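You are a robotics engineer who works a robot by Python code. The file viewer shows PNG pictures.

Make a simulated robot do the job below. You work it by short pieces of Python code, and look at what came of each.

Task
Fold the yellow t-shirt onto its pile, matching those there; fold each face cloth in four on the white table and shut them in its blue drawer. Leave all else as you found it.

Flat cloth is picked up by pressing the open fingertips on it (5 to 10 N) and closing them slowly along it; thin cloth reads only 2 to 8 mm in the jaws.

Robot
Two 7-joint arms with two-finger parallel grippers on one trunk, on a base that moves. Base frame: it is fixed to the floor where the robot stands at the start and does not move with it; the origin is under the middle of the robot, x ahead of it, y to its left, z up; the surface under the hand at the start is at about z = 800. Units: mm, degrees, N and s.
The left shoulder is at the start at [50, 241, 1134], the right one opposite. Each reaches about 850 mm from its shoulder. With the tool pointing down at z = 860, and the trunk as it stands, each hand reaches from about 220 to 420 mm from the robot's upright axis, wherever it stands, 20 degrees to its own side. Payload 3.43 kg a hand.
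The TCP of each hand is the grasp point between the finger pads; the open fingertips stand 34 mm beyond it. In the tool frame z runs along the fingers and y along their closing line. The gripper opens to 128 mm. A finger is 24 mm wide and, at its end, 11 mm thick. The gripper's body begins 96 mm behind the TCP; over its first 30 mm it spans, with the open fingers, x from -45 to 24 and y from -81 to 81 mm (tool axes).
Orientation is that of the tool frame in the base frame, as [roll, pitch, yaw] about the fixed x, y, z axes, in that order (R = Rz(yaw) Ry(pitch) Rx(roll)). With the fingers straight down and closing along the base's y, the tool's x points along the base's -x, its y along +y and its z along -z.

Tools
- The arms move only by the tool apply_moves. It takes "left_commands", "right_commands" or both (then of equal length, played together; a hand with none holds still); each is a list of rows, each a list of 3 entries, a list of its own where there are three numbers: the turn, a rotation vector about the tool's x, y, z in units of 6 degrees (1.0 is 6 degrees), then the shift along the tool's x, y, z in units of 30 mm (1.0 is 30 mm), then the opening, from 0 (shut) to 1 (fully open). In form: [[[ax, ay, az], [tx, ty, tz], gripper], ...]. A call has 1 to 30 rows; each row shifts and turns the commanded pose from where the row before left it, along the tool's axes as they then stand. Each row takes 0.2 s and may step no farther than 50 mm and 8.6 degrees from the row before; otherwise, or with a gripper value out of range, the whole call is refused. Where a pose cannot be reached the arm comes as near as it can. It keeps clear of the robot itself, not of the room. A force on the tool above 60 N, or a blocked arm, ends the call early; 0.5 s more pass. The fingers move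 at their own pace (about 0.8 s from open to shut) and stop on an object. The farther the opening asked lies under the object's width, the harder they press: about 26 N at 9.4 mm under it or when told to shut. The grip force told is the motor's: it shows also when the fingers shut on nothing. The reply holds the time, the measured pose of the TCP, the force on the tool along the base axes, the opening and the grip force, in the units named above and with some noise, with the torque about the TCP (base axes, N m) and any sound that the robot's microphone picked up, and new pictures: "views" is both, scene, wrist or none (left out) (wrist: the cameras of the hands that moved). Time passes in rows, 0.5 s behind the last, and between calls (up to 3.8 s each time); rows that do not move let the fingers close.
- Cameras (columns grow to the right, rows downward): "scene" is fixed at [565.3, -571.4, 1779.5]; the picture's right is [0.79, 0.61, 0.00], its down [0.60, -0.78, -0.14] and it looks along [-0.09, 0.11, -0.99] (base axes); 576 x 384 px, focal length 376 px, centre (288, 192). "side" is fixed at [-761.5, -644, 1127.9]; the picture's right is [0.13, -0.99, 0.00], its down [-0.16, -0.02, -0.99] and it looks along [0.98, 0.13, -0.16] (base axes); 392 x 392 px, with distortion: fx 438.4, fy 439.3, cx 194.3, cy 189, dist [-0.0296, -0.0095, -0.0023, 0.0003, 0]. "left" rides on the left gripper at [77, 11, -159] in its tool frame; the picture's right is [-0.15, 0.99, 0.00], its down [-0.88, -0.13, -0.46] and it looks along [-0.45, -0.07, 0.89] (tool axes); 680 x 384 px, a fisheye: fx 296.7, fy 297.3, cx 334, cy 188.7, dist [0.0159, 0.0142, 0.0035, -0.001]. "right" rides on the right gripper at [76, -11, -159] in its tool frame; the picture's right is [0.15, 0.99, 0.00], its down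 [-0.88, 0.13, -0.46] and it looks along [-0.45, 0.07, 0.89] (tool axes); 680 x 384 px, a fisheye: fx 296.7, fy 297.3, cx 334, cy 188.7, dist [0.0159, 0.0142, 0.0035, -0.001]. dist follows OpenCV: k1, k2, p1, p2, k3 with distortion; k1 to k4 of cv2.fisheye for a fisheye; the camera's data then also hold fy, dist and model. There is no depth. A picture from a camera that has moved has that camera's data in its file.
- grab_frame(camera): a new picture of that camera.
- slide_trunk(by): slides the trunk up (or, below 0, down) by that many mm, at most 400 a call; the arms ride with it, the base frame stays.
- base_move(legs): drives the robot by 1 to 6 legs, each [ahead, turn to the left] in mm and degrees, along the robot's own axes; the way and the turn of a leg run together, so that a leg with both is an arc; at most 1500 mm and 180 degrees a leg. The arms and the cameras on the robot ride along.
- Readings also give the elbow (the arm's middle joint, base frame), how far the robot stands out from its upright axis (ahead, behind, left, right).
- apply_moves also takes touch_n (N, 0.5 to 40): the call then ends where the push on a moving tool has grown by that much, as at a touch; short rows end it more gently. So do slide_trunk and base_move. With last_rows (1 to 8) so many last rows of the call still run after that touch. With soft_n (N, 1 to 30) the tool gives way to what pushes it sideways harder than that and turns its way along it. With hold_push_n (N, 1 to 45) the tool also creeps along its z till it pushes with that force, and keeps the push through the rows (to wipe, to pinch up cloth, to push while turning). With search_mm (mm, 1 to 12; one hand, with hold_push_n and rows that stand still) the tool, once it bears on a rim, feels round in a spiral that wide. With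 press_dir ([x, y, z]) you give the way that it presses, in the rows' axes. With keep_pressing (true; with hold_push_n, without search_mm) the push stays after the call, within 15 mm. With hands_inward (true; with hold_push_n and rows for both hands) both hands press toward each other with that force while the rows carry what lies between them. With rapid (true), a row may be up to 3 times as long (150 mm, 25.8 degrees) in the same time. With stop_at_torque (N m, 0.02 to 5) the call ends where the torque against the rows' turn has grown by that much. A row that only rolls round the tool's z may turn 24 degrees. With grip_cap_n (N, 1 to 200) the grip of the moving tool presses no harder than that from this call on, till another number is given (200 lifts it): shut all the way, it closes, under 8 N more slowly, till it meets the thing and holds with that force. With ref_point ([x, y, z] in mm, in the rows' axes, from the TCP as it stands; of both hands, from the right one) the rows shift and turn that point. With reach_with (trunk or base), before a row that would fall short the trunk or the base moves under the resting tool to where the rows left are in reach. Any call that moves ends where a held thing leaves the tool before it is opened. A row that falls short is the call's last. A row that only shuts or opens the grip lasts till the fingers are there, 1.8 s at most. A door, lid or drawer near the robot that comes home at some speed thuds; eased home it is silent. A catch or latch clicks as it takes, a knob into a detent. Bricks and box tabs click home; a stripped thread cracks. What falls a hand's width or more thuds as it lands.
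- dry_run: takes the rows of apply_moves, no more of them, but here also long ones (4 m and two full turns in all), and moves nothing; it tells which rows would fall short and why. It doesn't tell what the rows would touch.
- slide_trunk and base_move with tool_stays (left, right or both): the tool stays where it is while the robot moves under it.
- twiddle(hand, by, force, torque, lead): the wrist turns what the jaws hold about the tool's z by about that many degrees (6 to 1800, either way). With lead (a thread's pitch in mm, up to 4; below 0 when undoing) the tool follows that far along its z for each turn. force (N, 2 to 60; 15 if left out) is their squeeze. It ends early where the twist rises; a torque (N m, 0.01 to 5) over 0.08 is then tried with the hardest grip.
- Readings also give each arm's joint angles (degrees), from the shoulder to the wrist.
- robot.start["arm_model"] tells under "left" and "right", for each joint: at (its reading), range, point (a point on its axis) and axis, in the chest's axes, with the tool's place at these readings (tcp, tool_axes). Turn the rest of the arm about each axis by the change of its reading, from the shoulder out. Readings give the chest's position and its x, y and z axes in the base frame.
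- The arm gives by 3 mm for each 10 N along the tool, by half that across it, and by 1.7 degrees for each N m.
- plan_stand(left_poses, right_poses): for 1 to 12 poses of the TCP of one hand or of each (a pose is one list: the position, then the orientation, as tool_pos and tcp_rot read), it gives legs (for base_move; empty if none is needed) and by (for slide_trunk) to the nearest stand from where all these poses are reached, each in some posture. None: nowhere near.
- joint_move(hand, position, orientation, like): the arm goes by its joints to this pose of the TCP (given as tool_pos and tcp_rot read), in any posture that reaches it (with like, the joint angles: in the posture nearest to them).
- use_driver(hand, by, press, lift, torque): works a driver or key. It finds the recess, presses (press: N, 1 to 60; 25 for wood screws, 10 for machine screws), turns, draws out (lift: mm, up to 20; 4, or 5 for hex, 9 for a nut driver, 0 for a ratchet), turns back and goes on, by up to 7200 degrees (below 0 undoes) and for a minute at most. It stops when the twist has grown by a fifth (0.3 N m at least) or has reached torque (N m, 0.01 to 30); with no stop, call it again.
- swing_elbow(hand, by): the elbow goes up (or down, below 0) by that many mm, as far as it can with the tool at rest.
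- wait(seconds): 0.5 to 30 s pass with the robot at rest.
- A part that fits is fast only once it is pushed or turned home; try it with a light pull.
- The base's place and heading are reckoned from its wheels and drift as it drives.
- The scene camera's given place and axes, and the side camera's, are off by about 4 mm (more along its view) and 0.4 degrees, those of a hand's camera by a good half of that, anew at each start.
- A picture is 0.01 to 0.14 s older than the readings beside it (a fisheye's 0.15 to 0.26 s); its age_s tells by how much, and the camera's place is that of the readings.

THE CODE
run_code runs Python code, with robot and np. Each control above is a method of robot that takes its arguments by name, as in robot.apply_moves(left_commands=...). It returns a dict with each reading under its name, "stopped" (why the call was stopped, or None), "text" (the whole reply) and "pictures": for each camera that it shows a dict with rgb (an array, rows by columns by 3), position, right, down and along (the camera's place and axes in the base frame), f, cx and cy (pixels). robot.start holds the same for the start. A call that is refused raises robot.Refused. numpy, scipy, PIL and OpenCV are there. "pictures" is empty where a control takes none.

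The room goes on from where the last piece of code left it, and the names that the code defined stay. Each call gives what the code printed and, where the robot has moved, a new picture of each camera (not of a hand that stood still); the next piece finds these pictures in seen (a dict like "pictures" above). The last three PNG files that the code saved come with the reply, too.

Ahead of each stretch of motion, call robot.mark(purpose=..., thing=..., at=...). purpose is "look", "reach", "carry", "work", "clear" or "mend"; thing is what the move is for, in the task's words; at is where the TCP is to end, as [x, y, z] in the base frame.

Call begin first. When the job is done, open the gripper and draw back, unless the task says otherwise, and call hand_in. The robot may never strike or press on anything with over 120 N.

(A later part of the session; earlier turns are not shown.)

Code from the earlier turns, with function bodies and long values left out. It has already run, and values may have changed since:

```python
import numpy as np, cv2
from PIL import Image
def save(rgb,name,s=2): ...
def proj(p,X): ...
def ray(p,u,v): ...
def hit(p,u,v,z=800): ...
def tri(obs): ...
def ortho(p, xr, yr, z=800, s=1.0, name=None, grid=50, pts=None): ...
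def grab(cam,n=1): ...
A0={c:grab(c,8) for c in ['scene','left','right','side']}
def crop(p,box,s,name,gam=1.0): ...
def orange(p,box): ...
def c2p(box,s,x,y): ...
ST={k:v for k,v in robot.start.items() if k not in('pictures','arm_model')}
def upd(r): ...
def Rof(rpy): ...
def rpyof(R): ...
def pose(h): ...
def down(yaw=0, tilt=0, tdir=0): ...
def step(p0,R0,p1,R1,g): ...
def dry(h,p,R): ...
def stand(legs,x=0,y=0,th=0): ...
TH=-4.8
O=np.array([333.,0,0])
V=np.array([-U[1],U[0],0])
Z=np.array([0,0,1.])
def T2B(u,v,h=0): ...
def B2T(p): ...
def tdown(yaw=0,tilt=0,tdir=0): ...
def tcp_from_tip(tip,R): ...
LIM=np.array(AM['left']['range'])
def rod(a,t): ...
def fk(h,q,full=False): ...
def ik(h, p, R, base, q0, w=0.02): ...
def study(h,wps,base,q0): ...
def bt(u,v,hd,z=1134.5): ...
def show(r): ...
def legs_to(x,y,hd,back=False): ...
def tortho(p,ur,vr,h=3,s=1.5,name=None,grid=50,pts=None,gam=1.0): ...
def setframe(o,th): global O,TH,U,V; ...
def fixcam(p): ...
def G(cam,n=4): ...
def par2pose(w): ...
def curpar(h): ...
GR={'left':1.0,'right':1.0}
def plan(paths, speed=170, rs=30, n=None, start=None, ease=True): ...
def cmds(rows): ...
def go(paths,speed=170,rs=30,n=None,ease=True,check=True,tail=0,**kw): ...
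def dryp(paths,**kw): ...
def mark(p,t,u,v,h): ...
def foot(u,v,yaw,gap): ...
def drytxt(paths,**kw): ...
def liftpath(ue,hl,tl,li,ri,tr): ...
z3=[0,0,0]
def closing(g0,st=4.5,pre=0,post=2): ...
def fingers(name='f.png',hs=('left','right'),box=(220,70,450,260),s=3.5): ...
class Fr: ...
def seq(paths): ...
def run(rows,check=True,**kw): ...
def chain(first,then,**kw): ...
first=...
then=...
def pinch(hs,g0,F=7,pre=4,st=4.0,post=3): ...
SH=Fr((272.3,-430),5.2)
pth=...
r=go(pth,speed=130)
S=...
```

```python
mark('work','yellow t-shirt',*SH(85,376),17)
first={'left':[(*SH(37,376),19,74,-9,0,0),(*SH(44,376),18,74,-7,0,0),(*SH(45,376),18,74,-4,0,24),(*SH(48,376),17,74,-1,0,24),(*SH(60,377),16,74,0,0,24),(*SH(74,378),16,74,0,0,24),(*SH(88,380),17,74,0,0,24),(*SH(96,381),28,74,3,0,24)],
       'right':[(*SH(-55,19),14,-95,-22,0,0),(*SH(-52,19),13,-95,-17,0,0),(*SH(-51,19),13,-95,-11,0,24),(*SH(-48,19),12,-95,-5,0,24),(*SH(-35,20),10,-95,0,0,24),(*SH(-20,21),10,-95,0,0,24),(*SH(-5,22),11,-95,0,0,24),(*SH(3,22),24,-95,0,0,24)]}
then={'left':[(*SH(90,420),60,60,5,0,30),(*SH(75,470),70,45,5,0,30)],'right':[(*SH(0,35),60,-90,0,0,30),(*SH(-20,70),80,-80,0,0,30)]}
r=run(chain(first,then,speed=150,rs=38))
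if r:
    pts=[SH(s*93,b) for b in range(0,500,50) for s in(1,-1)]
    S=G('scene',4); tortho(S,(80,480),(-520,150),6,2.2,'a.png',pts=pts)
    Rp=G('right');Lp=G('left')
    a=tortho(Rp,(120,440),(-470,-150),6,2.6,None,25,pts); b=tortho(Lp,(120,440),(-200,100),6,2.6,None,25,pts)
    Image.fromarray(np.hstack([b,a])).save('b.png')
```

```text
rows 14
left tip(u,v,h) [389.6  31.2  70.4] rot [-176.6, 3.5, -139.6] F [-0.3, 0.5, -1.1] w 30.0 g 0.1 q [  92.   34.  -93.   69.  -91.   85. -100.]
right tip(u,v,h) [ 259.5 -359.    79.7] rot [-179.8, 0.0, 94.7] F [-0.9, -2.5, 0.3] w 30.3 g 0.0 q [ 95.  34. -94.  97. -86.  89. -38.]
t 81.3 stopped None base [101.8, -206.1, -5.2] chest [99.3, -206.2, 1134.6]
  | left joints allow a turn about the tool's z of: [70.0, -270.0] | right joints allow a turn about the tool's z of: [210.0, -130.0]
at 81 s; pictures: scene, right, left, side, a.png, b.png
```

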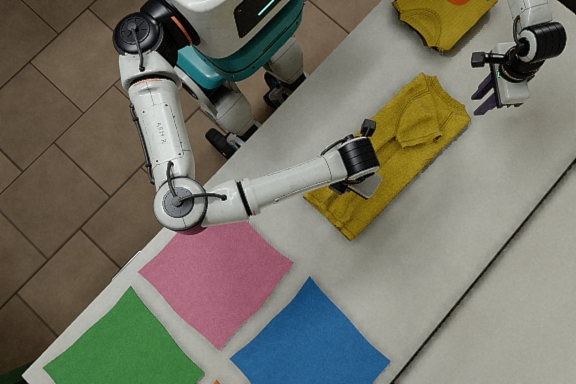

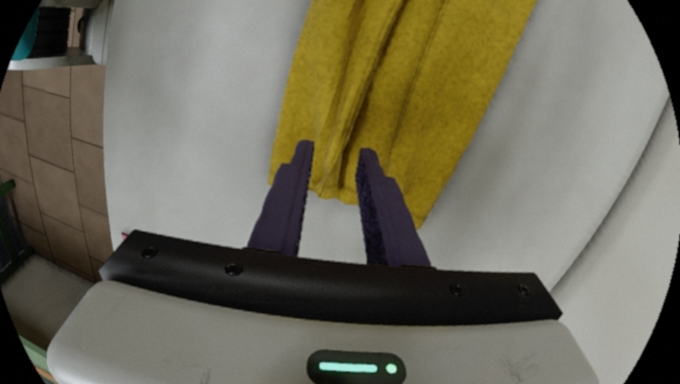

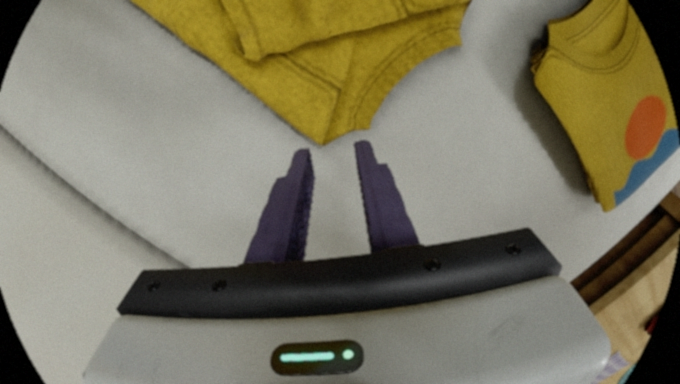

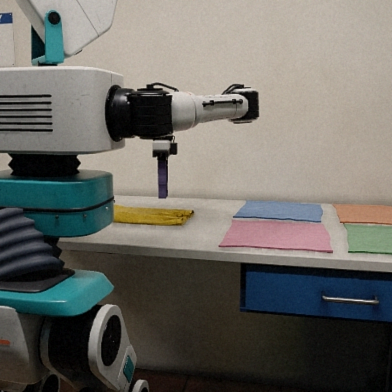

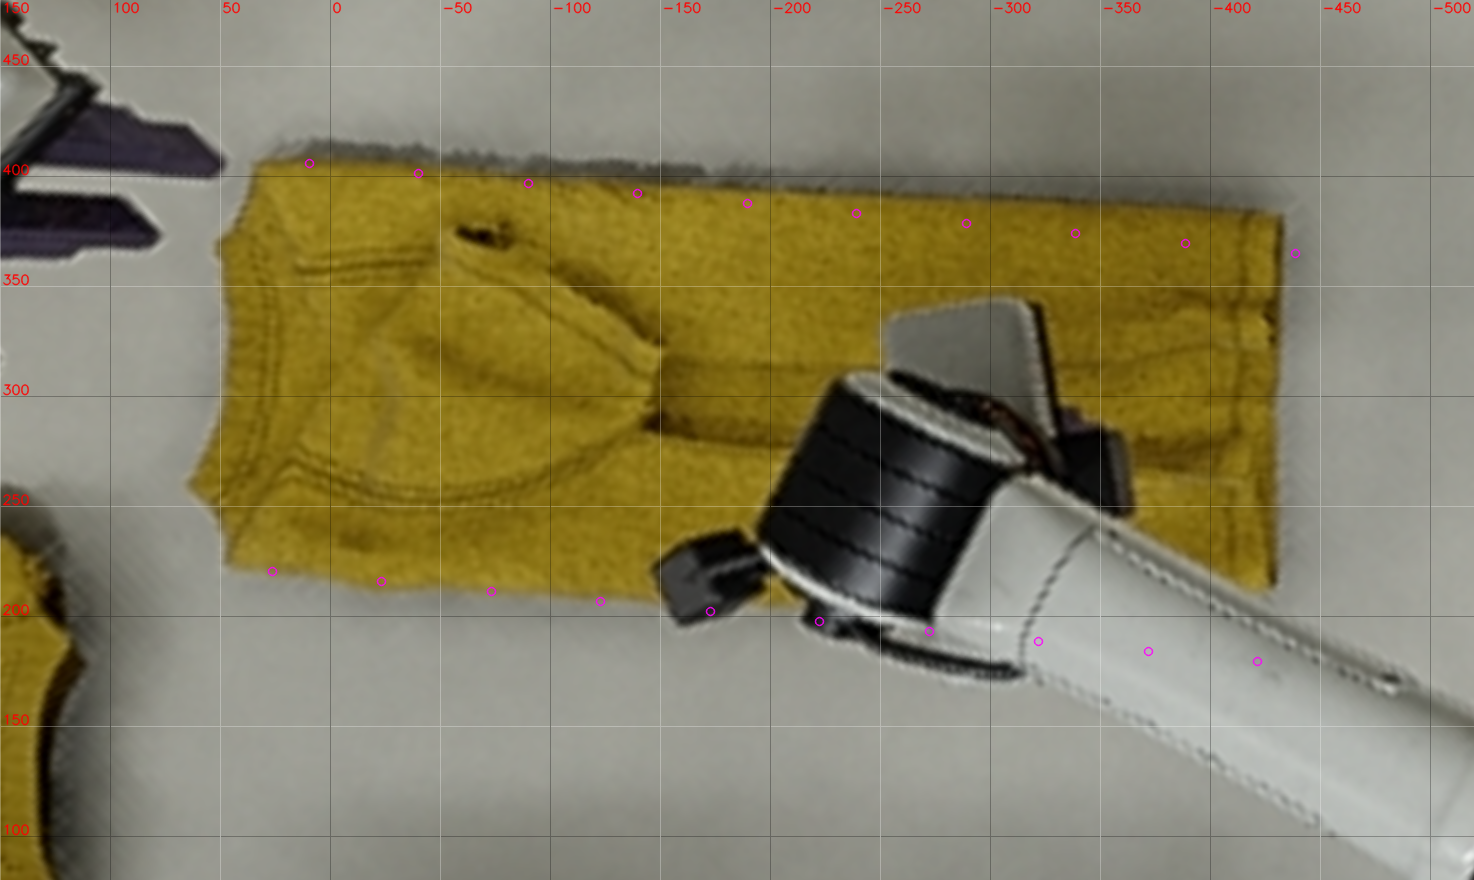

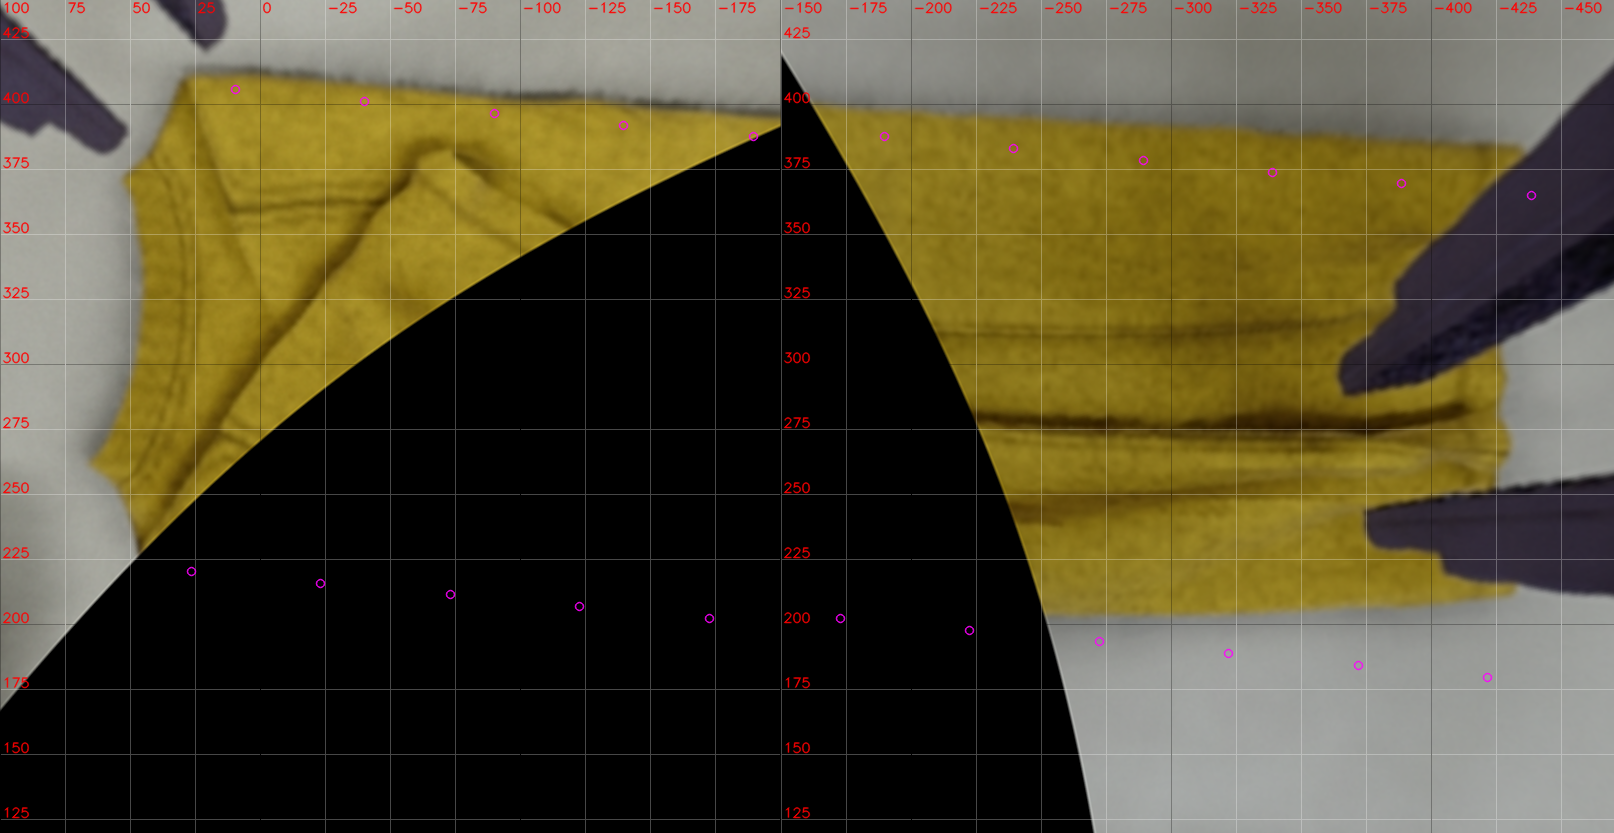

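```python
def study2(h,wps,base,q0):
    q=np.array(q0,float); out=[]
    for w in wps:
        p,R=par2pose(w); q,e=ik(h,p,R,base,q); pts=fk(h,q,True)[2]
        Rb=rod(Z,np.radians(base[2])); W=[B2T(Rb@x+np.array([base[0],base[1],base[3]])) for x in pts]
        print(h,w,'err %.0f'%e,np.round(q),'elbow',np.round(W[3]),'wrist',np.round(W[5]))
print(B2T(np.r_[ST['robot x, y, heading'][:2],800]))
b=bt(-175,-192,45)
study2('left',[(238,20,0,0,0,0),(240,70,190,0,0,0),(230,-158,15,0,0,20),(230,-178,0,0,0,0),(200,0,280,0,0,30),(85,350,275,0,0,35),(65,150,40,0,0,0)],b,[95,20,-95,60,-90,90,-140])
study2('right',[(388,8,0,-180,0,0),(390,65,190,-180,0,0),(380,-163,15,-180,0,20),(380,-183,0,-180,0,0),(350,-10,280,-180,0,30),(235,338,275,-180,0,35),(215,138,40,-180,0,0)],b,[95,30,-95,80,-90,90,90])
Lp=G('left')
crop(Lp,(480,0,680,384),3,'a.png',0.7)
crop(A0['left'],(540,60,680,384),3,'b.png',0.7)
```

```text
[-208.14314555 -211.72349567    0.        ]
left (238, 20, 0, 0, 0, 0) err 0 [  84.  -15.  -95.   58.  -93.   84. -151.] elbow [-32. 148. 303.] wrist [238.  20. 270.]
left (240, 70, 190, 0, 0, 0) err 0 [ 104.  -13.  -86.   51.  -79.   99. -159.] elbow [-44. 155. 410.] wrist [240.  70. 460.]
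left (230, -158, 15, 0, 0, 20) err 107 [  74.  -23.  -90.   81. -117.   98. -124.] elbow [-23. 104. 259.] wrist [ 150. -141.  273.]
left (230, -178, 0, 0, 0, 0) err 61 [  75.  -23.  -90.   74. -105.   85. -128.] elbow [-22. 105. 263.] wrist [ 178. -120.  267.]
left (200, 0, 280, 0, 0, 30) err 22 [ 126.  -23.  -90.   65.  -78.  109. -142.] elbow [-52.  75. 497.] wrist [ 178. -118.  515.]
left (85, 350, 275, 0, 0, 35) err 0 [ 125.   22. -109.   89.  -91.   96. -166.] elbow [-209.  257.  500.] wrist [ 85. 195. 496.]
left (65, 150, 40, 0, 0, 0) err 0 [ 102.   24. -108.  106.  -83.   74. -146.] elbow [-187.  294.  388.] wrist [ 65. 150. 310.]
right (388, 8, 0, -180, 0, 0) err 0 [ 87.  41. -97.  80. -91.  81.  84.] elbow [ 338. -285.  318.] wrist [388.   8. 270.]
right (390, 65, 190, -180, 0, 0) err 0 [106.  27. -95.  61. -79.  99.  79.] elbow [ 313. -221.  411.] wrist [390.  65. 460.]
right (380, -163, 15, -180, 0, 20) err 0 [  94.   89. -107.  115.  -88.   60.   69.] elbow [ 268. -527.  331.] wrist [ 380. -255.  269.]
right (380, -183, 0, -180, 0, 0) err 0 [  96.   75. -109.  110.  -93.   77.   80.] elbow [ 308. -467.  338.] wrist [ 380. -183.  270.]
right (350, -10, 280, -180, 0, 30) err 0 [116.  64. -89. 104. -71.  81.  88.] elbow [ 319. -422.  401.] wrist [ 350. -145.  514.]
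right (235, 338, 275, -180, 0, 35) err 0 [108.   2. -92.  48. -77.  66.  93.] elbow [ 231. -111.  432.] wrist [235. 183. 496.]
right (215, 138, 40, -180, 0, 0) err 0 [  99.   13. -109.   77.  -77.   76.  107.] elbow [ 280. -148.  378.] wrist [215. 138. 310.]
at 81 s; pictures: a.png, b.png
```

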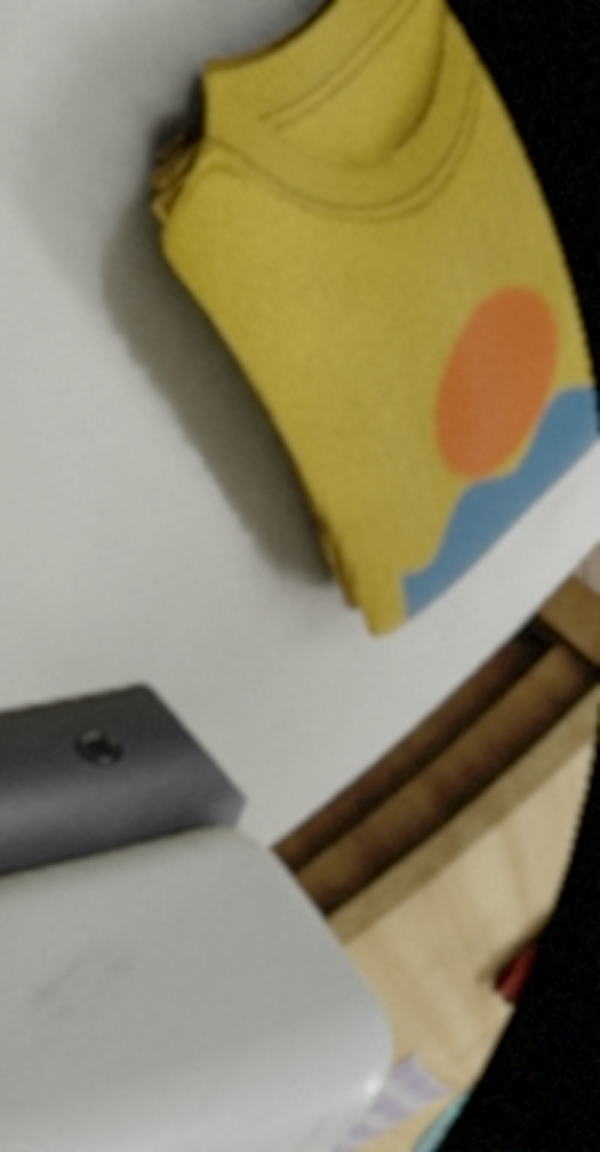

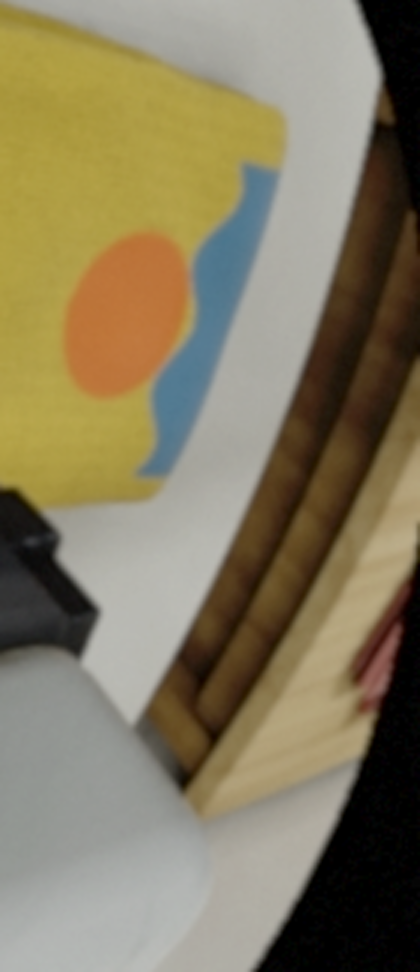

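```python
def evalst(h,wps,base,q0):
    q=np.array(q0,float); out=[]
    for w in wps:
        p,R=par2pose(w); q,e=ik(h,p,R,base,q); out.append('%3.0f/%2.0f'%(e,np.min(np.minimum(q-LIM[:,0],LIM[:,1]-q))))
    return ' '.join(out)
WL=[(238,20,0,0,0,0),(240,90,190,0,0,0),(230,-138,15,0,0,15),(230,-158,0,0,0,0),(85,350,275,0,0,35),(65,150,40,0,0,0)]
WR=[(388,8,0,-180,0,0),(390,85,190,-180,0,10),(380,-143,15,-180,0,15),(380,-163,0,-180,0,0),(235,338,275,-180,0,35),(215,138,40,-180,0,0)]
for v,hd in[(-205,15),(-205,22),(-205,30),(-250,25),(-250,35),(-160,15),(-160,22)]:
    b=bt(-175,v,hd); print(v,hd,'L',evalst('left',WL,b,[95,20,-95,60,-90,90,-140]),' R',evalst('right',WR,b,[95,30,-95,80,-90,90,90]))
```

```text
-205 15 L   0/34   0/17   0/16   0/25   0/ 2   0/11  R  15/ 0  39/ 0   0/47   0/37  99/ 0  47/ 0
-205 22 L   0/33   0/17   0/ 8   0/17   0/ 9   0/17  R   0/15  16/ 3 114/ 0  95/ 0  66/ 0  14/ 0
-205 30 L   0/31   0/17   6/ 0   0/ 7   0/ 9   0/24  R   0/32   0/22   0/46   0/34  32/ 0   0/ 9
-250 25 L   0/32   0/17   0/11   0/20   0/ 5   0/24  R   7/ 4  32/ 3 108/ 0  86/ 0  89/ 0  36/ 0
-250 35 L   0/24   0/12   1/ 0   0/ 8   0/ 1   0/21  R   0/32   0/13   0/47   0/35  46/ 0   0/ 5
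-160 15 L   0/33   0/17   0/ 8   0/18   0/ 3   0/ 7  R   0/12  14/ 0   0/45   0/35  62/ 0  12/ 0
-160 22 L   0/33   0/17   0/ 0   0/ 9   0/ 6   0/14  R   0/28   0/16   0/45   0/34  31/ 0   0/ 7
at 81 s; pictures: none, as the robot has not moved
```

```python
mark('reach','yellow t-shirt',238,20,55)
r=go({'left':[(245,22,55,5,0,0,32)],'right':[(345,-170,70,-165,0,0,32)]},speed=190,rs=40)
if r:
    r=upd(robot.base_move(legs=[[33,28.5]],tool_stays='both')); show(r)
    print(B2T(np.r_[ST['robot x, y, heading'][:2],800]))
```

```text
rows 13
left tip(u,v,h) [245.6  22.1  54.5] rot [-180.0, 0.1, -179.7] F [-1.3, 0.8, 0.9] w 30.0 g 0.1 q [  92.   50.  -95.  105.  -89.   87. -120.]
right tip(u,v,h) [ 343.5 -169.1   70.1] rot [-179.9, 0.0, 10.5] F [-1.5, -1.2, -1.8] w 30.3 g 0.1 q [ 93.  -8. -96.  44. -83.  88.  36.]
t 84.6 stopped None base [101.8, -206.1, -5.2] chest [99.2, -206.1, 1134.9]
  | left joints allow a turn about the tool's z of: [50.0, -290.0] | right joints allow a turn about the tool's z of: [140.0, -200.0]
left tip(u,v,h) [244.3  24.8  54.4] rot [179.8, 0.0, -179.4] F [-0.2, -0.1, -0.3] w 30.0 g 0.1 q [  91.   10.  -94.   80.  -88.   87. -133.]
right tip(u,v,h) [ 344.7 -167.2   70.1] rot [-179.8, 0.1, 10.9] F [1.1, 0.6, 0.7] w 30.3 g 0.1 q [ 97.  45. -99.  98. -85.  85.  66.]
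t 89.4 stopped None base [129.9, -204.2, 23.5] chest [131.7, -201.2, 1135.1]
[-180.30068411 -207.47881184    0.        ]
at 89 s; pictures: scene, right, left, side
```

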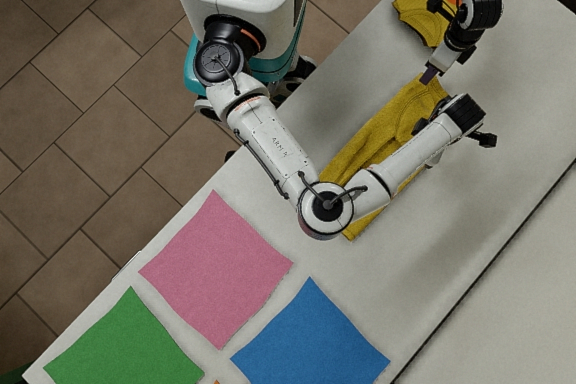

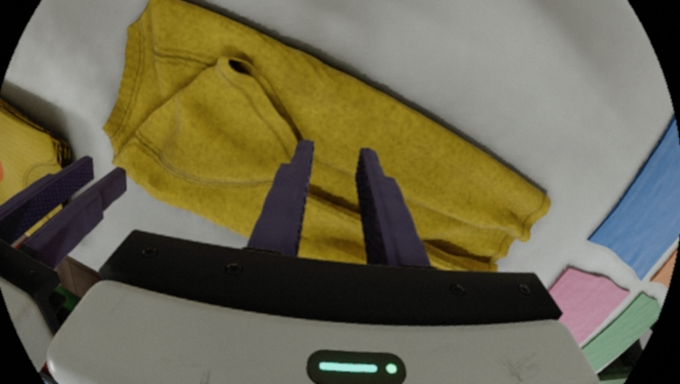

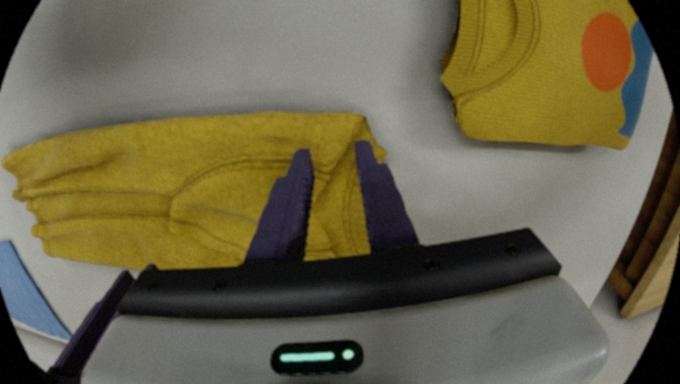

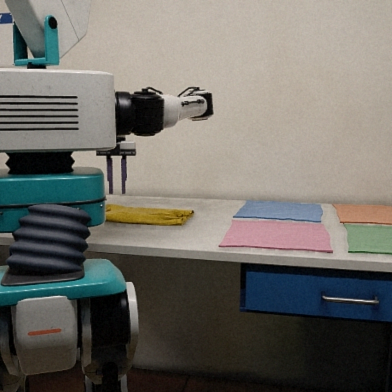

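```python
Rp=G('right');Lp=G('left');S=G('scene')
tortho(Rp,(150,480),(-480,150),6,2.6,'a.png',25,foot(388,8,180,32)+foot(238,20,0,32));
a=tortho(Lp,(80,400),(-150,150),6,2.6,None,25,foot(388,8,180,32)+foot(238,20,0,32));b=tortho(Lp,(0,320),(80,420),33,2.6,None,25)
Image.fromarray(np.hstack([b,a])).save('b.png')
crop(Rp,(80,0,580,290),3,'c.png',0.8);
```

```text
at 89 s; pictures: a.png, b.png, c.png
```

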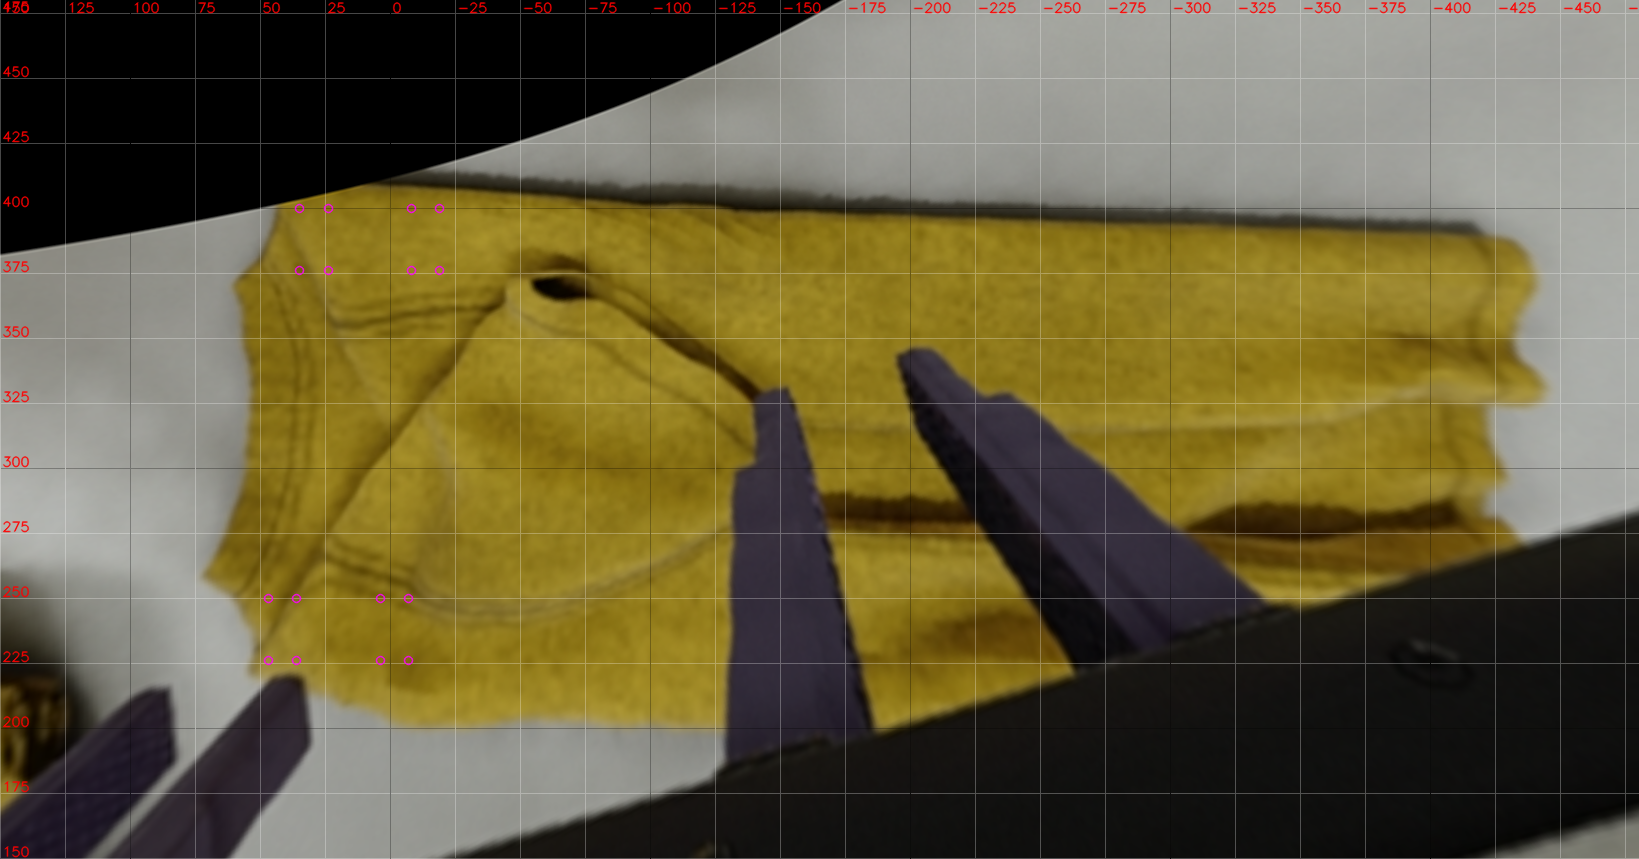

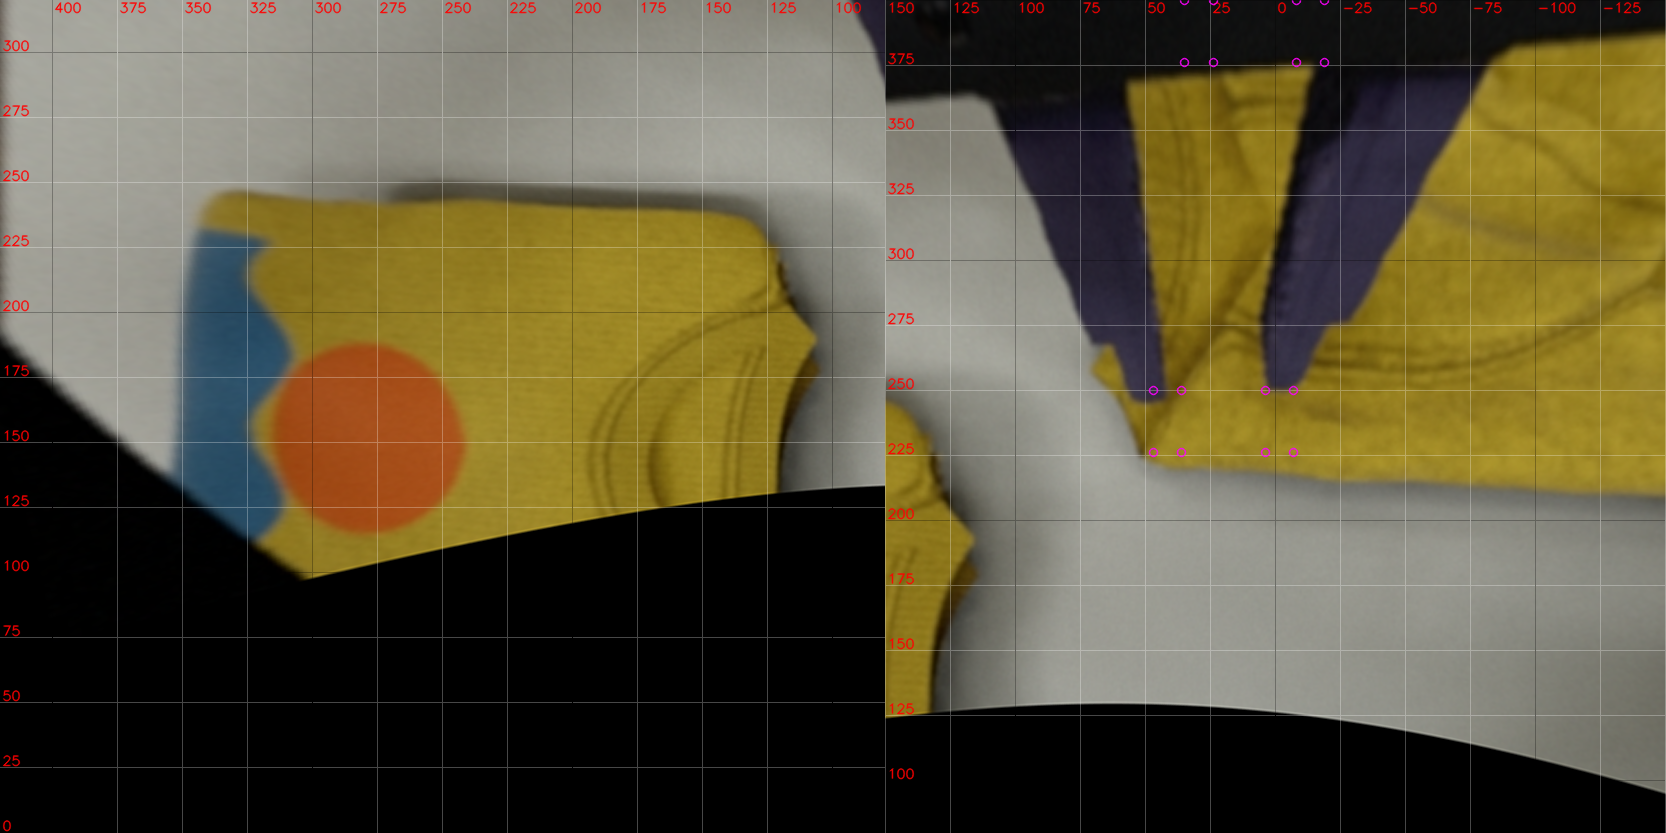

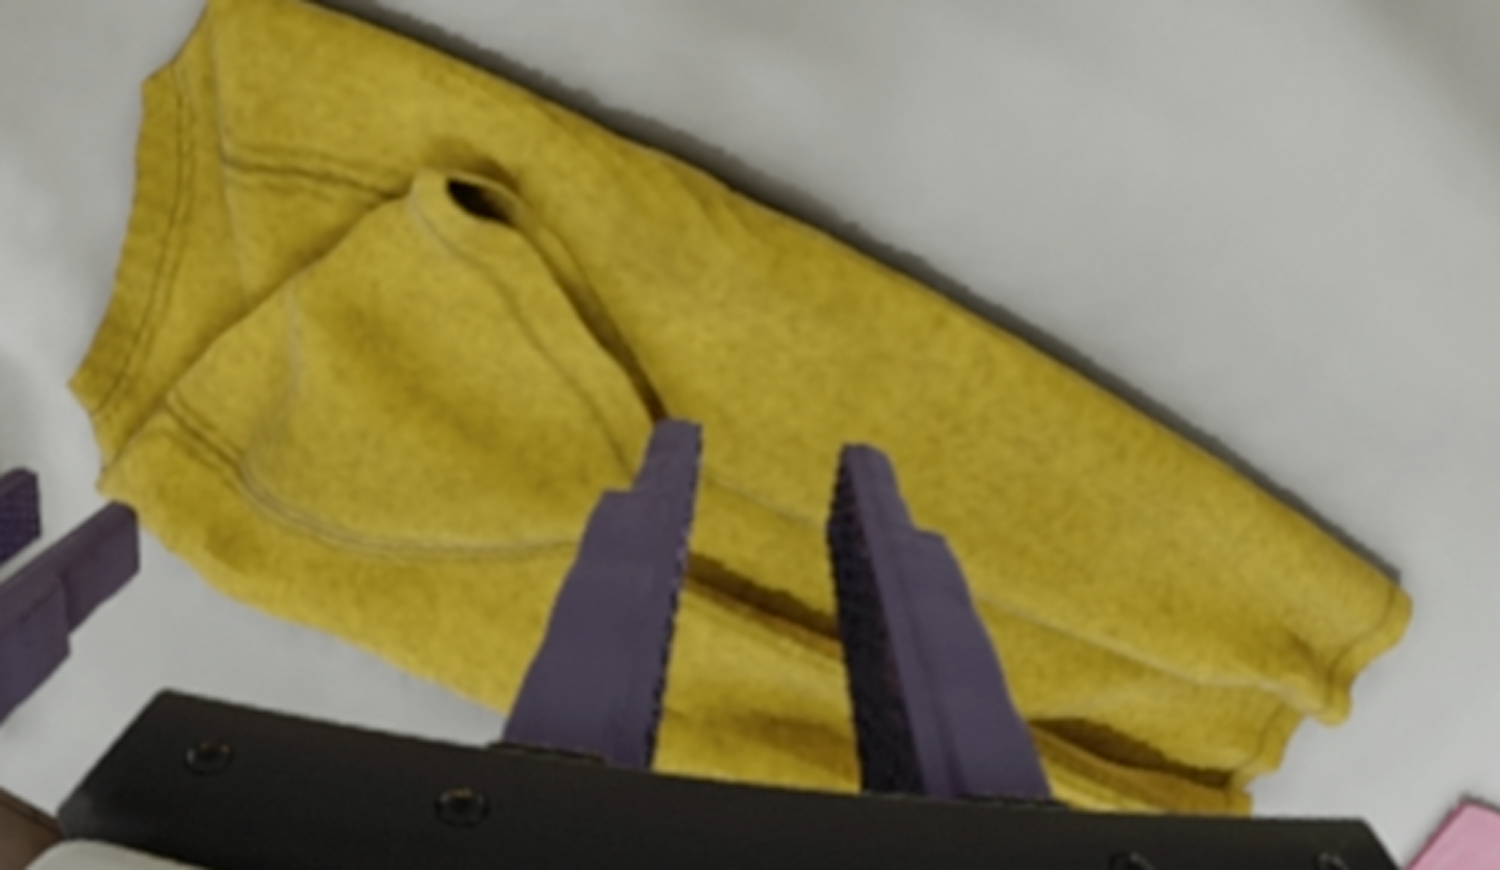

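```python
setframe(O+6*V,TH)
def pinch(hs,g0,F=7,pre=4,mid=None):
    rows={}
    for h in hs:
        g=g0[h] if isinstance(g0,dict) else g0
        gs=[g]*pre+list(mid if mid is not None else [(g+6)/2,6])
        rows[h]=[[z3,z3,float(x/128)] for x in gs]
    t0=ST['clock']; r=upd(robot.apply_moves(**cmds(rows),hold_push_n=F)); print('pinch s',ST['clock']-t0)
    for h in hs: GR[h]=0
    show(r); return r
mark('reach','yellow t-shirt',390,9,0)
r=go({'left':[(238,21,50,-1,0,0,34),(236,21,38,-3,0,0,34),(236,21,12,-3,0,0,34)],'right':[(378,-50,62,-177,0,0,34),(390,7,40,-183,0,0,34),(390,9,12,-183,0,0,34)]},speed=130)
if r:
    mark('work','yellow t-shirt',390,9,0)
    r=pinch(['left','right'],34,8)
    fingers('b.png',box=(180,30,490,260),s=2.6)
```

```text
rows 11
left tip(u,v,h) [235.3  21.2  11.6] rot [-179.9, -0.3, 172.3] F [-0.8, -0.9, 2.0] w 33.0 g 0.1 q [  87.   11.  -96.   81.  -91.   83. -141.]
right tip(u,v,h) [389.6   9.1  12. ] rot [-179.9, 0.2, -7.9] F [-1.0, -1.9, -1.6] w 33.3 g 0.0 q [ 88.   5. -99.  44. -85.  82.  70.]
t 92.1 stopped None base [129.9, -204.2, 23.5] chest [131.7, -201.2, 1135.2]
  | left joints allow a turn about the tool's z of: [30.0, -310.0] | right joints allow a turn about the tool's z of: [100.0, -240.0]
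pinch s 2.9000000000000057
left tip(u,v,h) [235.7  19.9   4.4] rot [-179.6, 0.2, 172.2] F [0.0, -1.6, 8.4] w 8.1 g 3.8 q [  86.   11.  -96.   81.  -92.   82. -141.]
right tip(u,v,h) [389.8   8.2   3.9] rot [179.8, -0.4, -8.0] F [0.3, -4.1, 8.2] w 5.4 g 10.3 q [ 87.   5. -99.  44. -86.  82.  70.]
t 95.0 stopped None base [129.9, -204.2, 23.5] chest [130.6, -201.8, 1135.2]
  | left joints allow a turn about the tool's z of: [30.0, -310.0] | right joints allow a turn about the tool's z of: [100.0, -240.0]
at 95 s; pictures: scene, right, left, side, b.png
```

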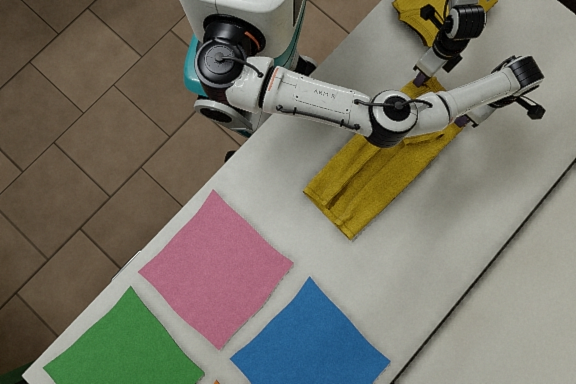

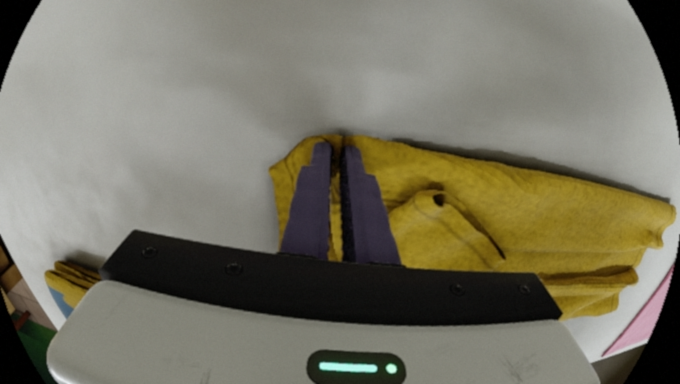

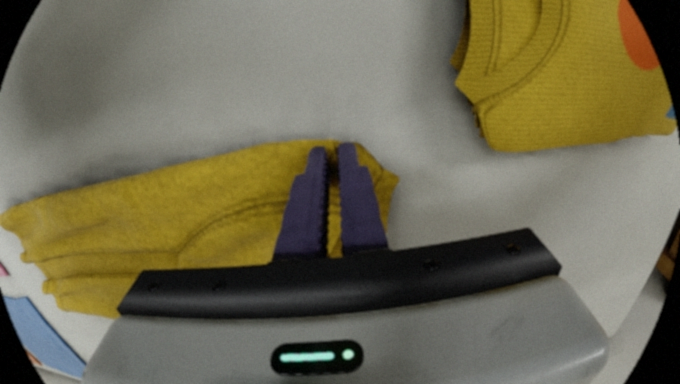

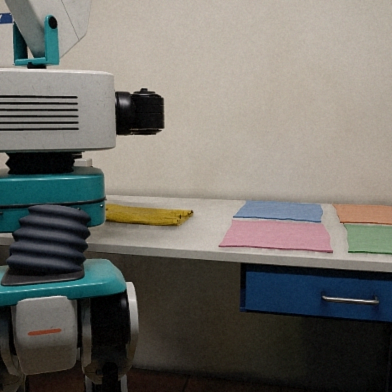

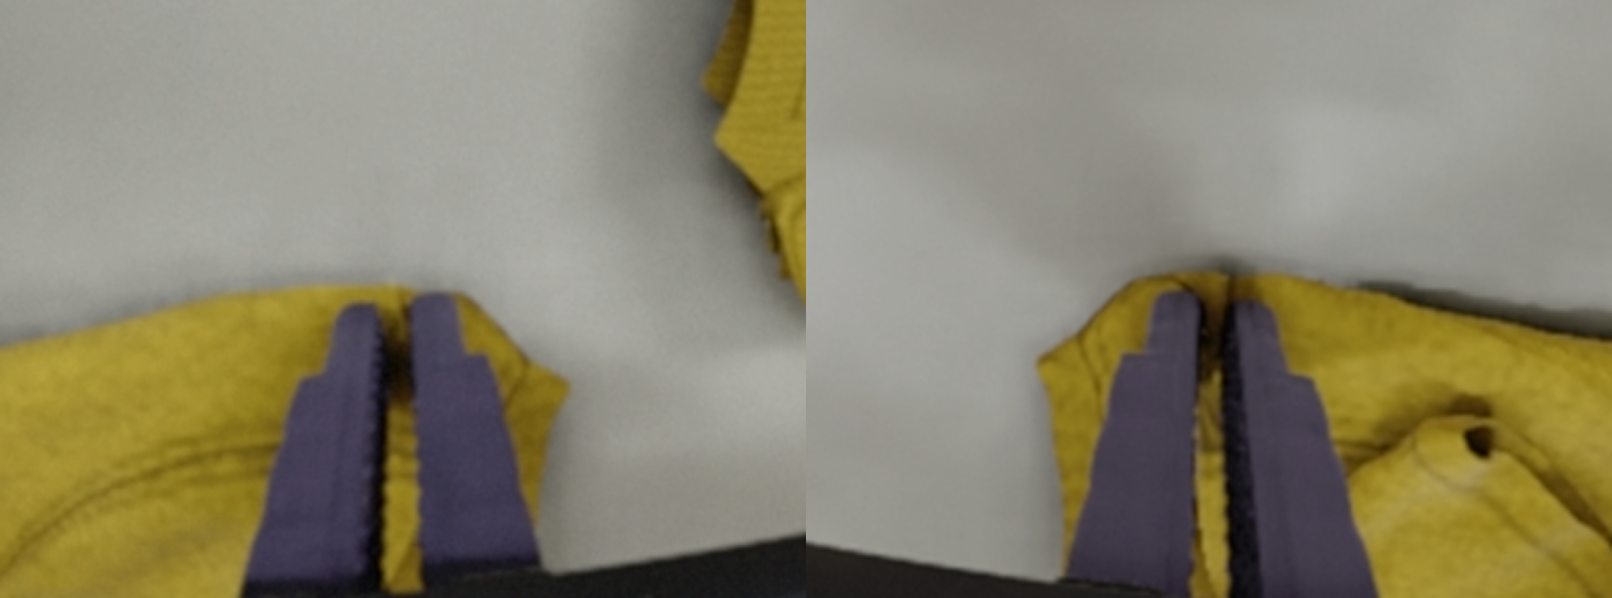

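```python
mark('work','yellow t-shirt',240,75,190)
first={'left':[(235.7,20,4,-3,0,0,0),(235.7,20,6,-3,0,0,0)],'right':[(389.8,8,3.5,-183,0,0,0),(389.8,8,5.5,-183,0,0,0)]}
then={'left':[(236,25,70,-3,0,0,0),(238,50,150,-3,0,4,0),(240,78,190,-3,0,8,0)],'right':[(390,13,70,-183,0,0,0),(391,39,150,-183,2,4,0),(393,67,190,-183,4,8,0)]}
r=run(chain(first,then,speed=120))
if r:
    S=G('scene',4); SD=G('side',4); Rp=G('right');Lp=G('left')
    tortho(S,(80,520),(-400,200),6,2.2,'a.png',25)
    Image.fromarray(np.hstack([crop(Lp,(60,60,480,300),2,None,0.8),crop(Rp,(220,60,640,300),2,None,0.8)])).save('b.png')
```

```text
rows 13
left tip(u,v,h) [240.6  78.2 187.3] rot [171.5, -0.6, 172.2] F [-0.2, 0.6, 0.5] w 3.0 g 20.7 q [ 105.   11.  -89.   76.  -84.  102. -147.]
right tip(u,v,h) [394.1  67.5 185.3] rot [-171.9, -3.2, -7.8] F [-0.3, -2.2, -1.2] w 4.2 g 26.1 q [102.  -2. -92.  33. -81.  90.  67.]
t 98.2 stopped None base [129.9, -204.2, 23.5] chest [131.7, -201.0, 1135.1]
  | left joints allow a turn about the tool's z of: [20.0, -320.0] | right joints allow a turn about the tool's z of: [100.0, -240.0]
at 98 s; pictures: scene, right, left, side, a.png, b.png
```

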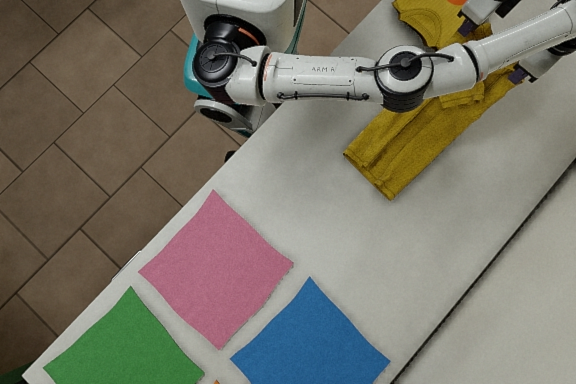

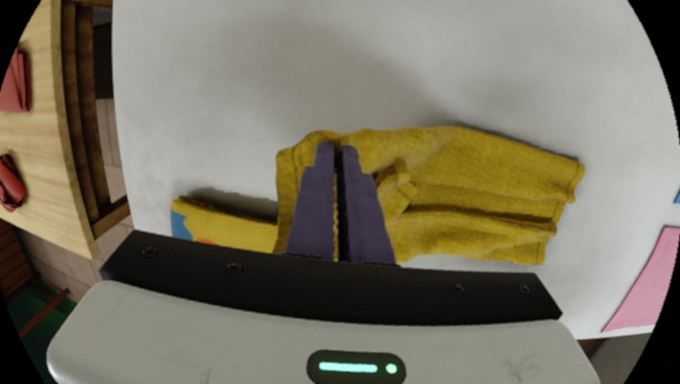

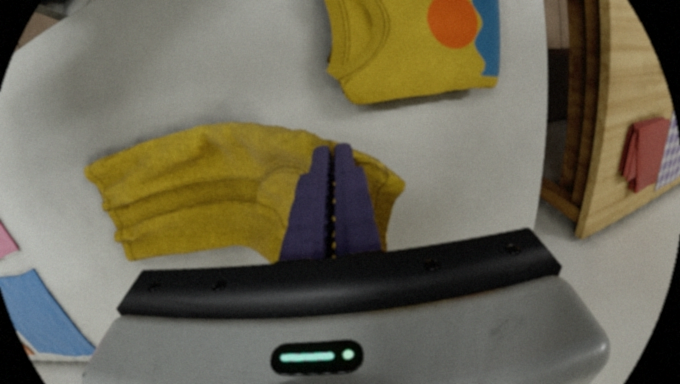

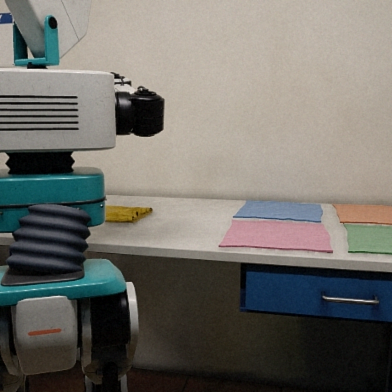

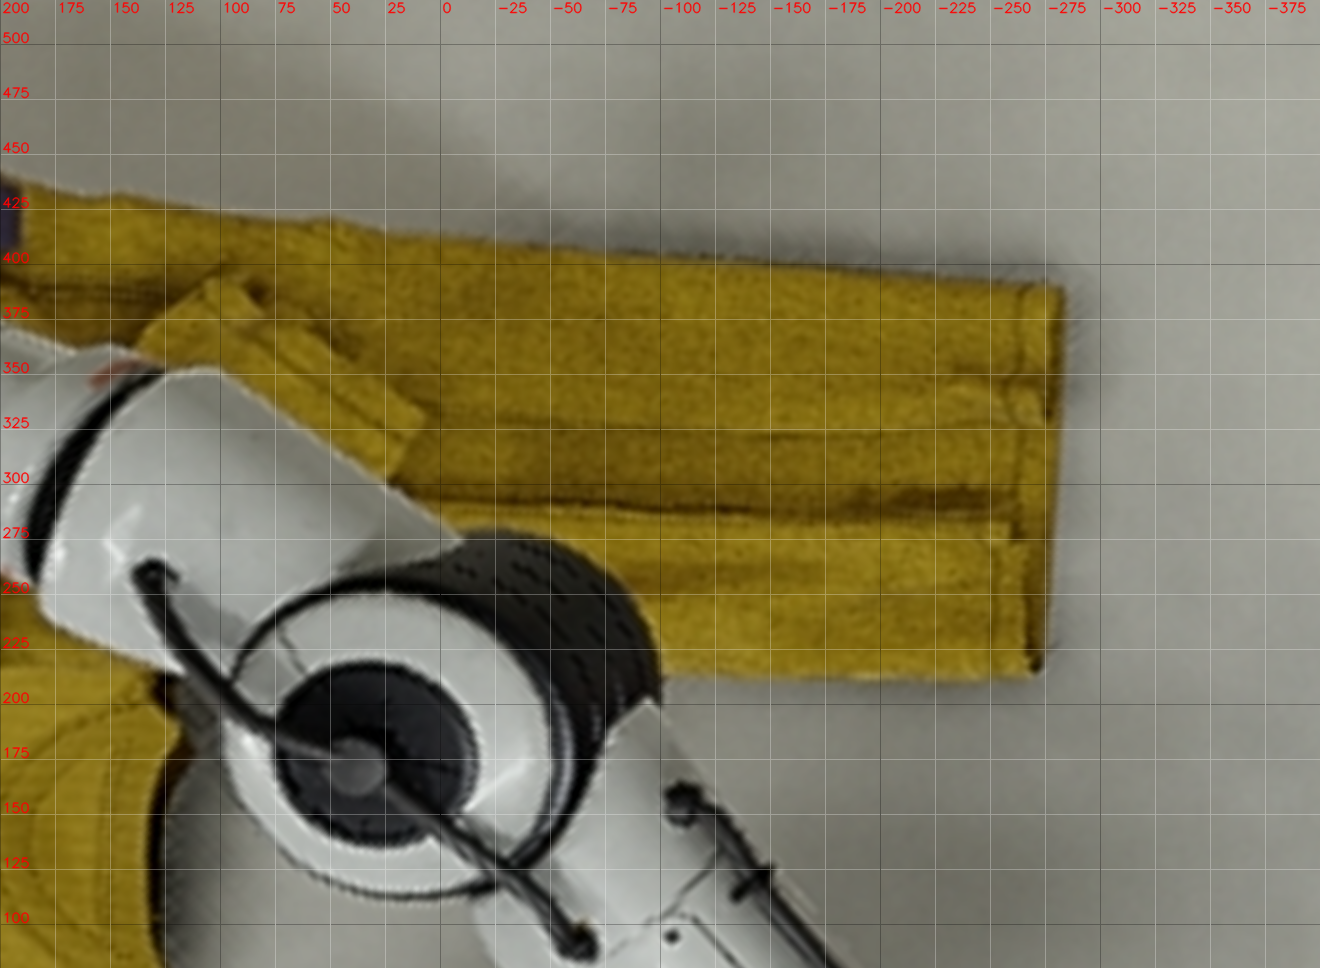

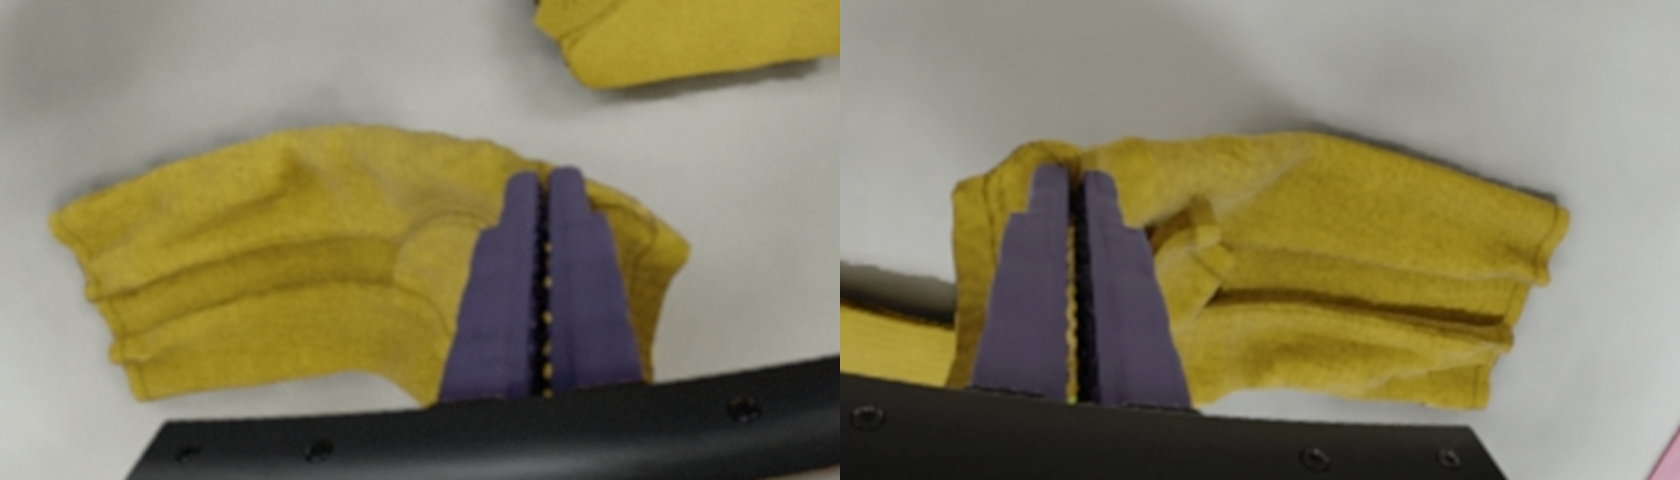

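```python
mark('work','yellow t-shirt',238,10,200)
pth={'left':[(243,160,205,-3,0,26,0),(241,100,205,-3,0,16,0),(238,10,200,-3,0,8,0)],'right':[(395,150,205,-183,6,26,0),(394,90,205,-183,3,16,0),(391,0,200,-183,0,8,0)]}
r=go(pth,speed=110)
if r:
    S=G('scene',4); SD=G('side',4); Rp=G('right');Lp=G('left')
    tortho(S,(80,520),(-400,200),6,2.2,'a.png',25)
    Image.fromarray(np.hstack([crop(Lp,(60,60,480,300),2,None,0.8),crop(Rp,(220,60,640,300),2,None,0.8)])).save('b.png')
```

```text
rows 13
left tip(u,v,h) [237.7   9.9 199.6] rot [172.1, -0.3, 172.1] F [0.0, -0.1, 0.6] w 3.0 g 20.7 q [ 111.    4.  -94.   76.  -75.   98. -140.]
right tip(u,v,h) [391.4  -0.7 198.7] rot [-171.6, 0.6, -7.7] F [-0.6, -0.9, -1.7] w 3.9 g 26.5 q [104.  14. -90.  54. -78.  93.  72.]
t 101.5 stopped None base [130.0, -204.2, 23.5] chest [131.8, -201.2, 1135.1]
  | left joints allow a turn about the tool's z of: [30.0, -330.0] | right joints allow a turn about the tool's z of: [100.0, -240.0]
at 103 s; pictures: scene, right, left, side, a.png, b.png
```

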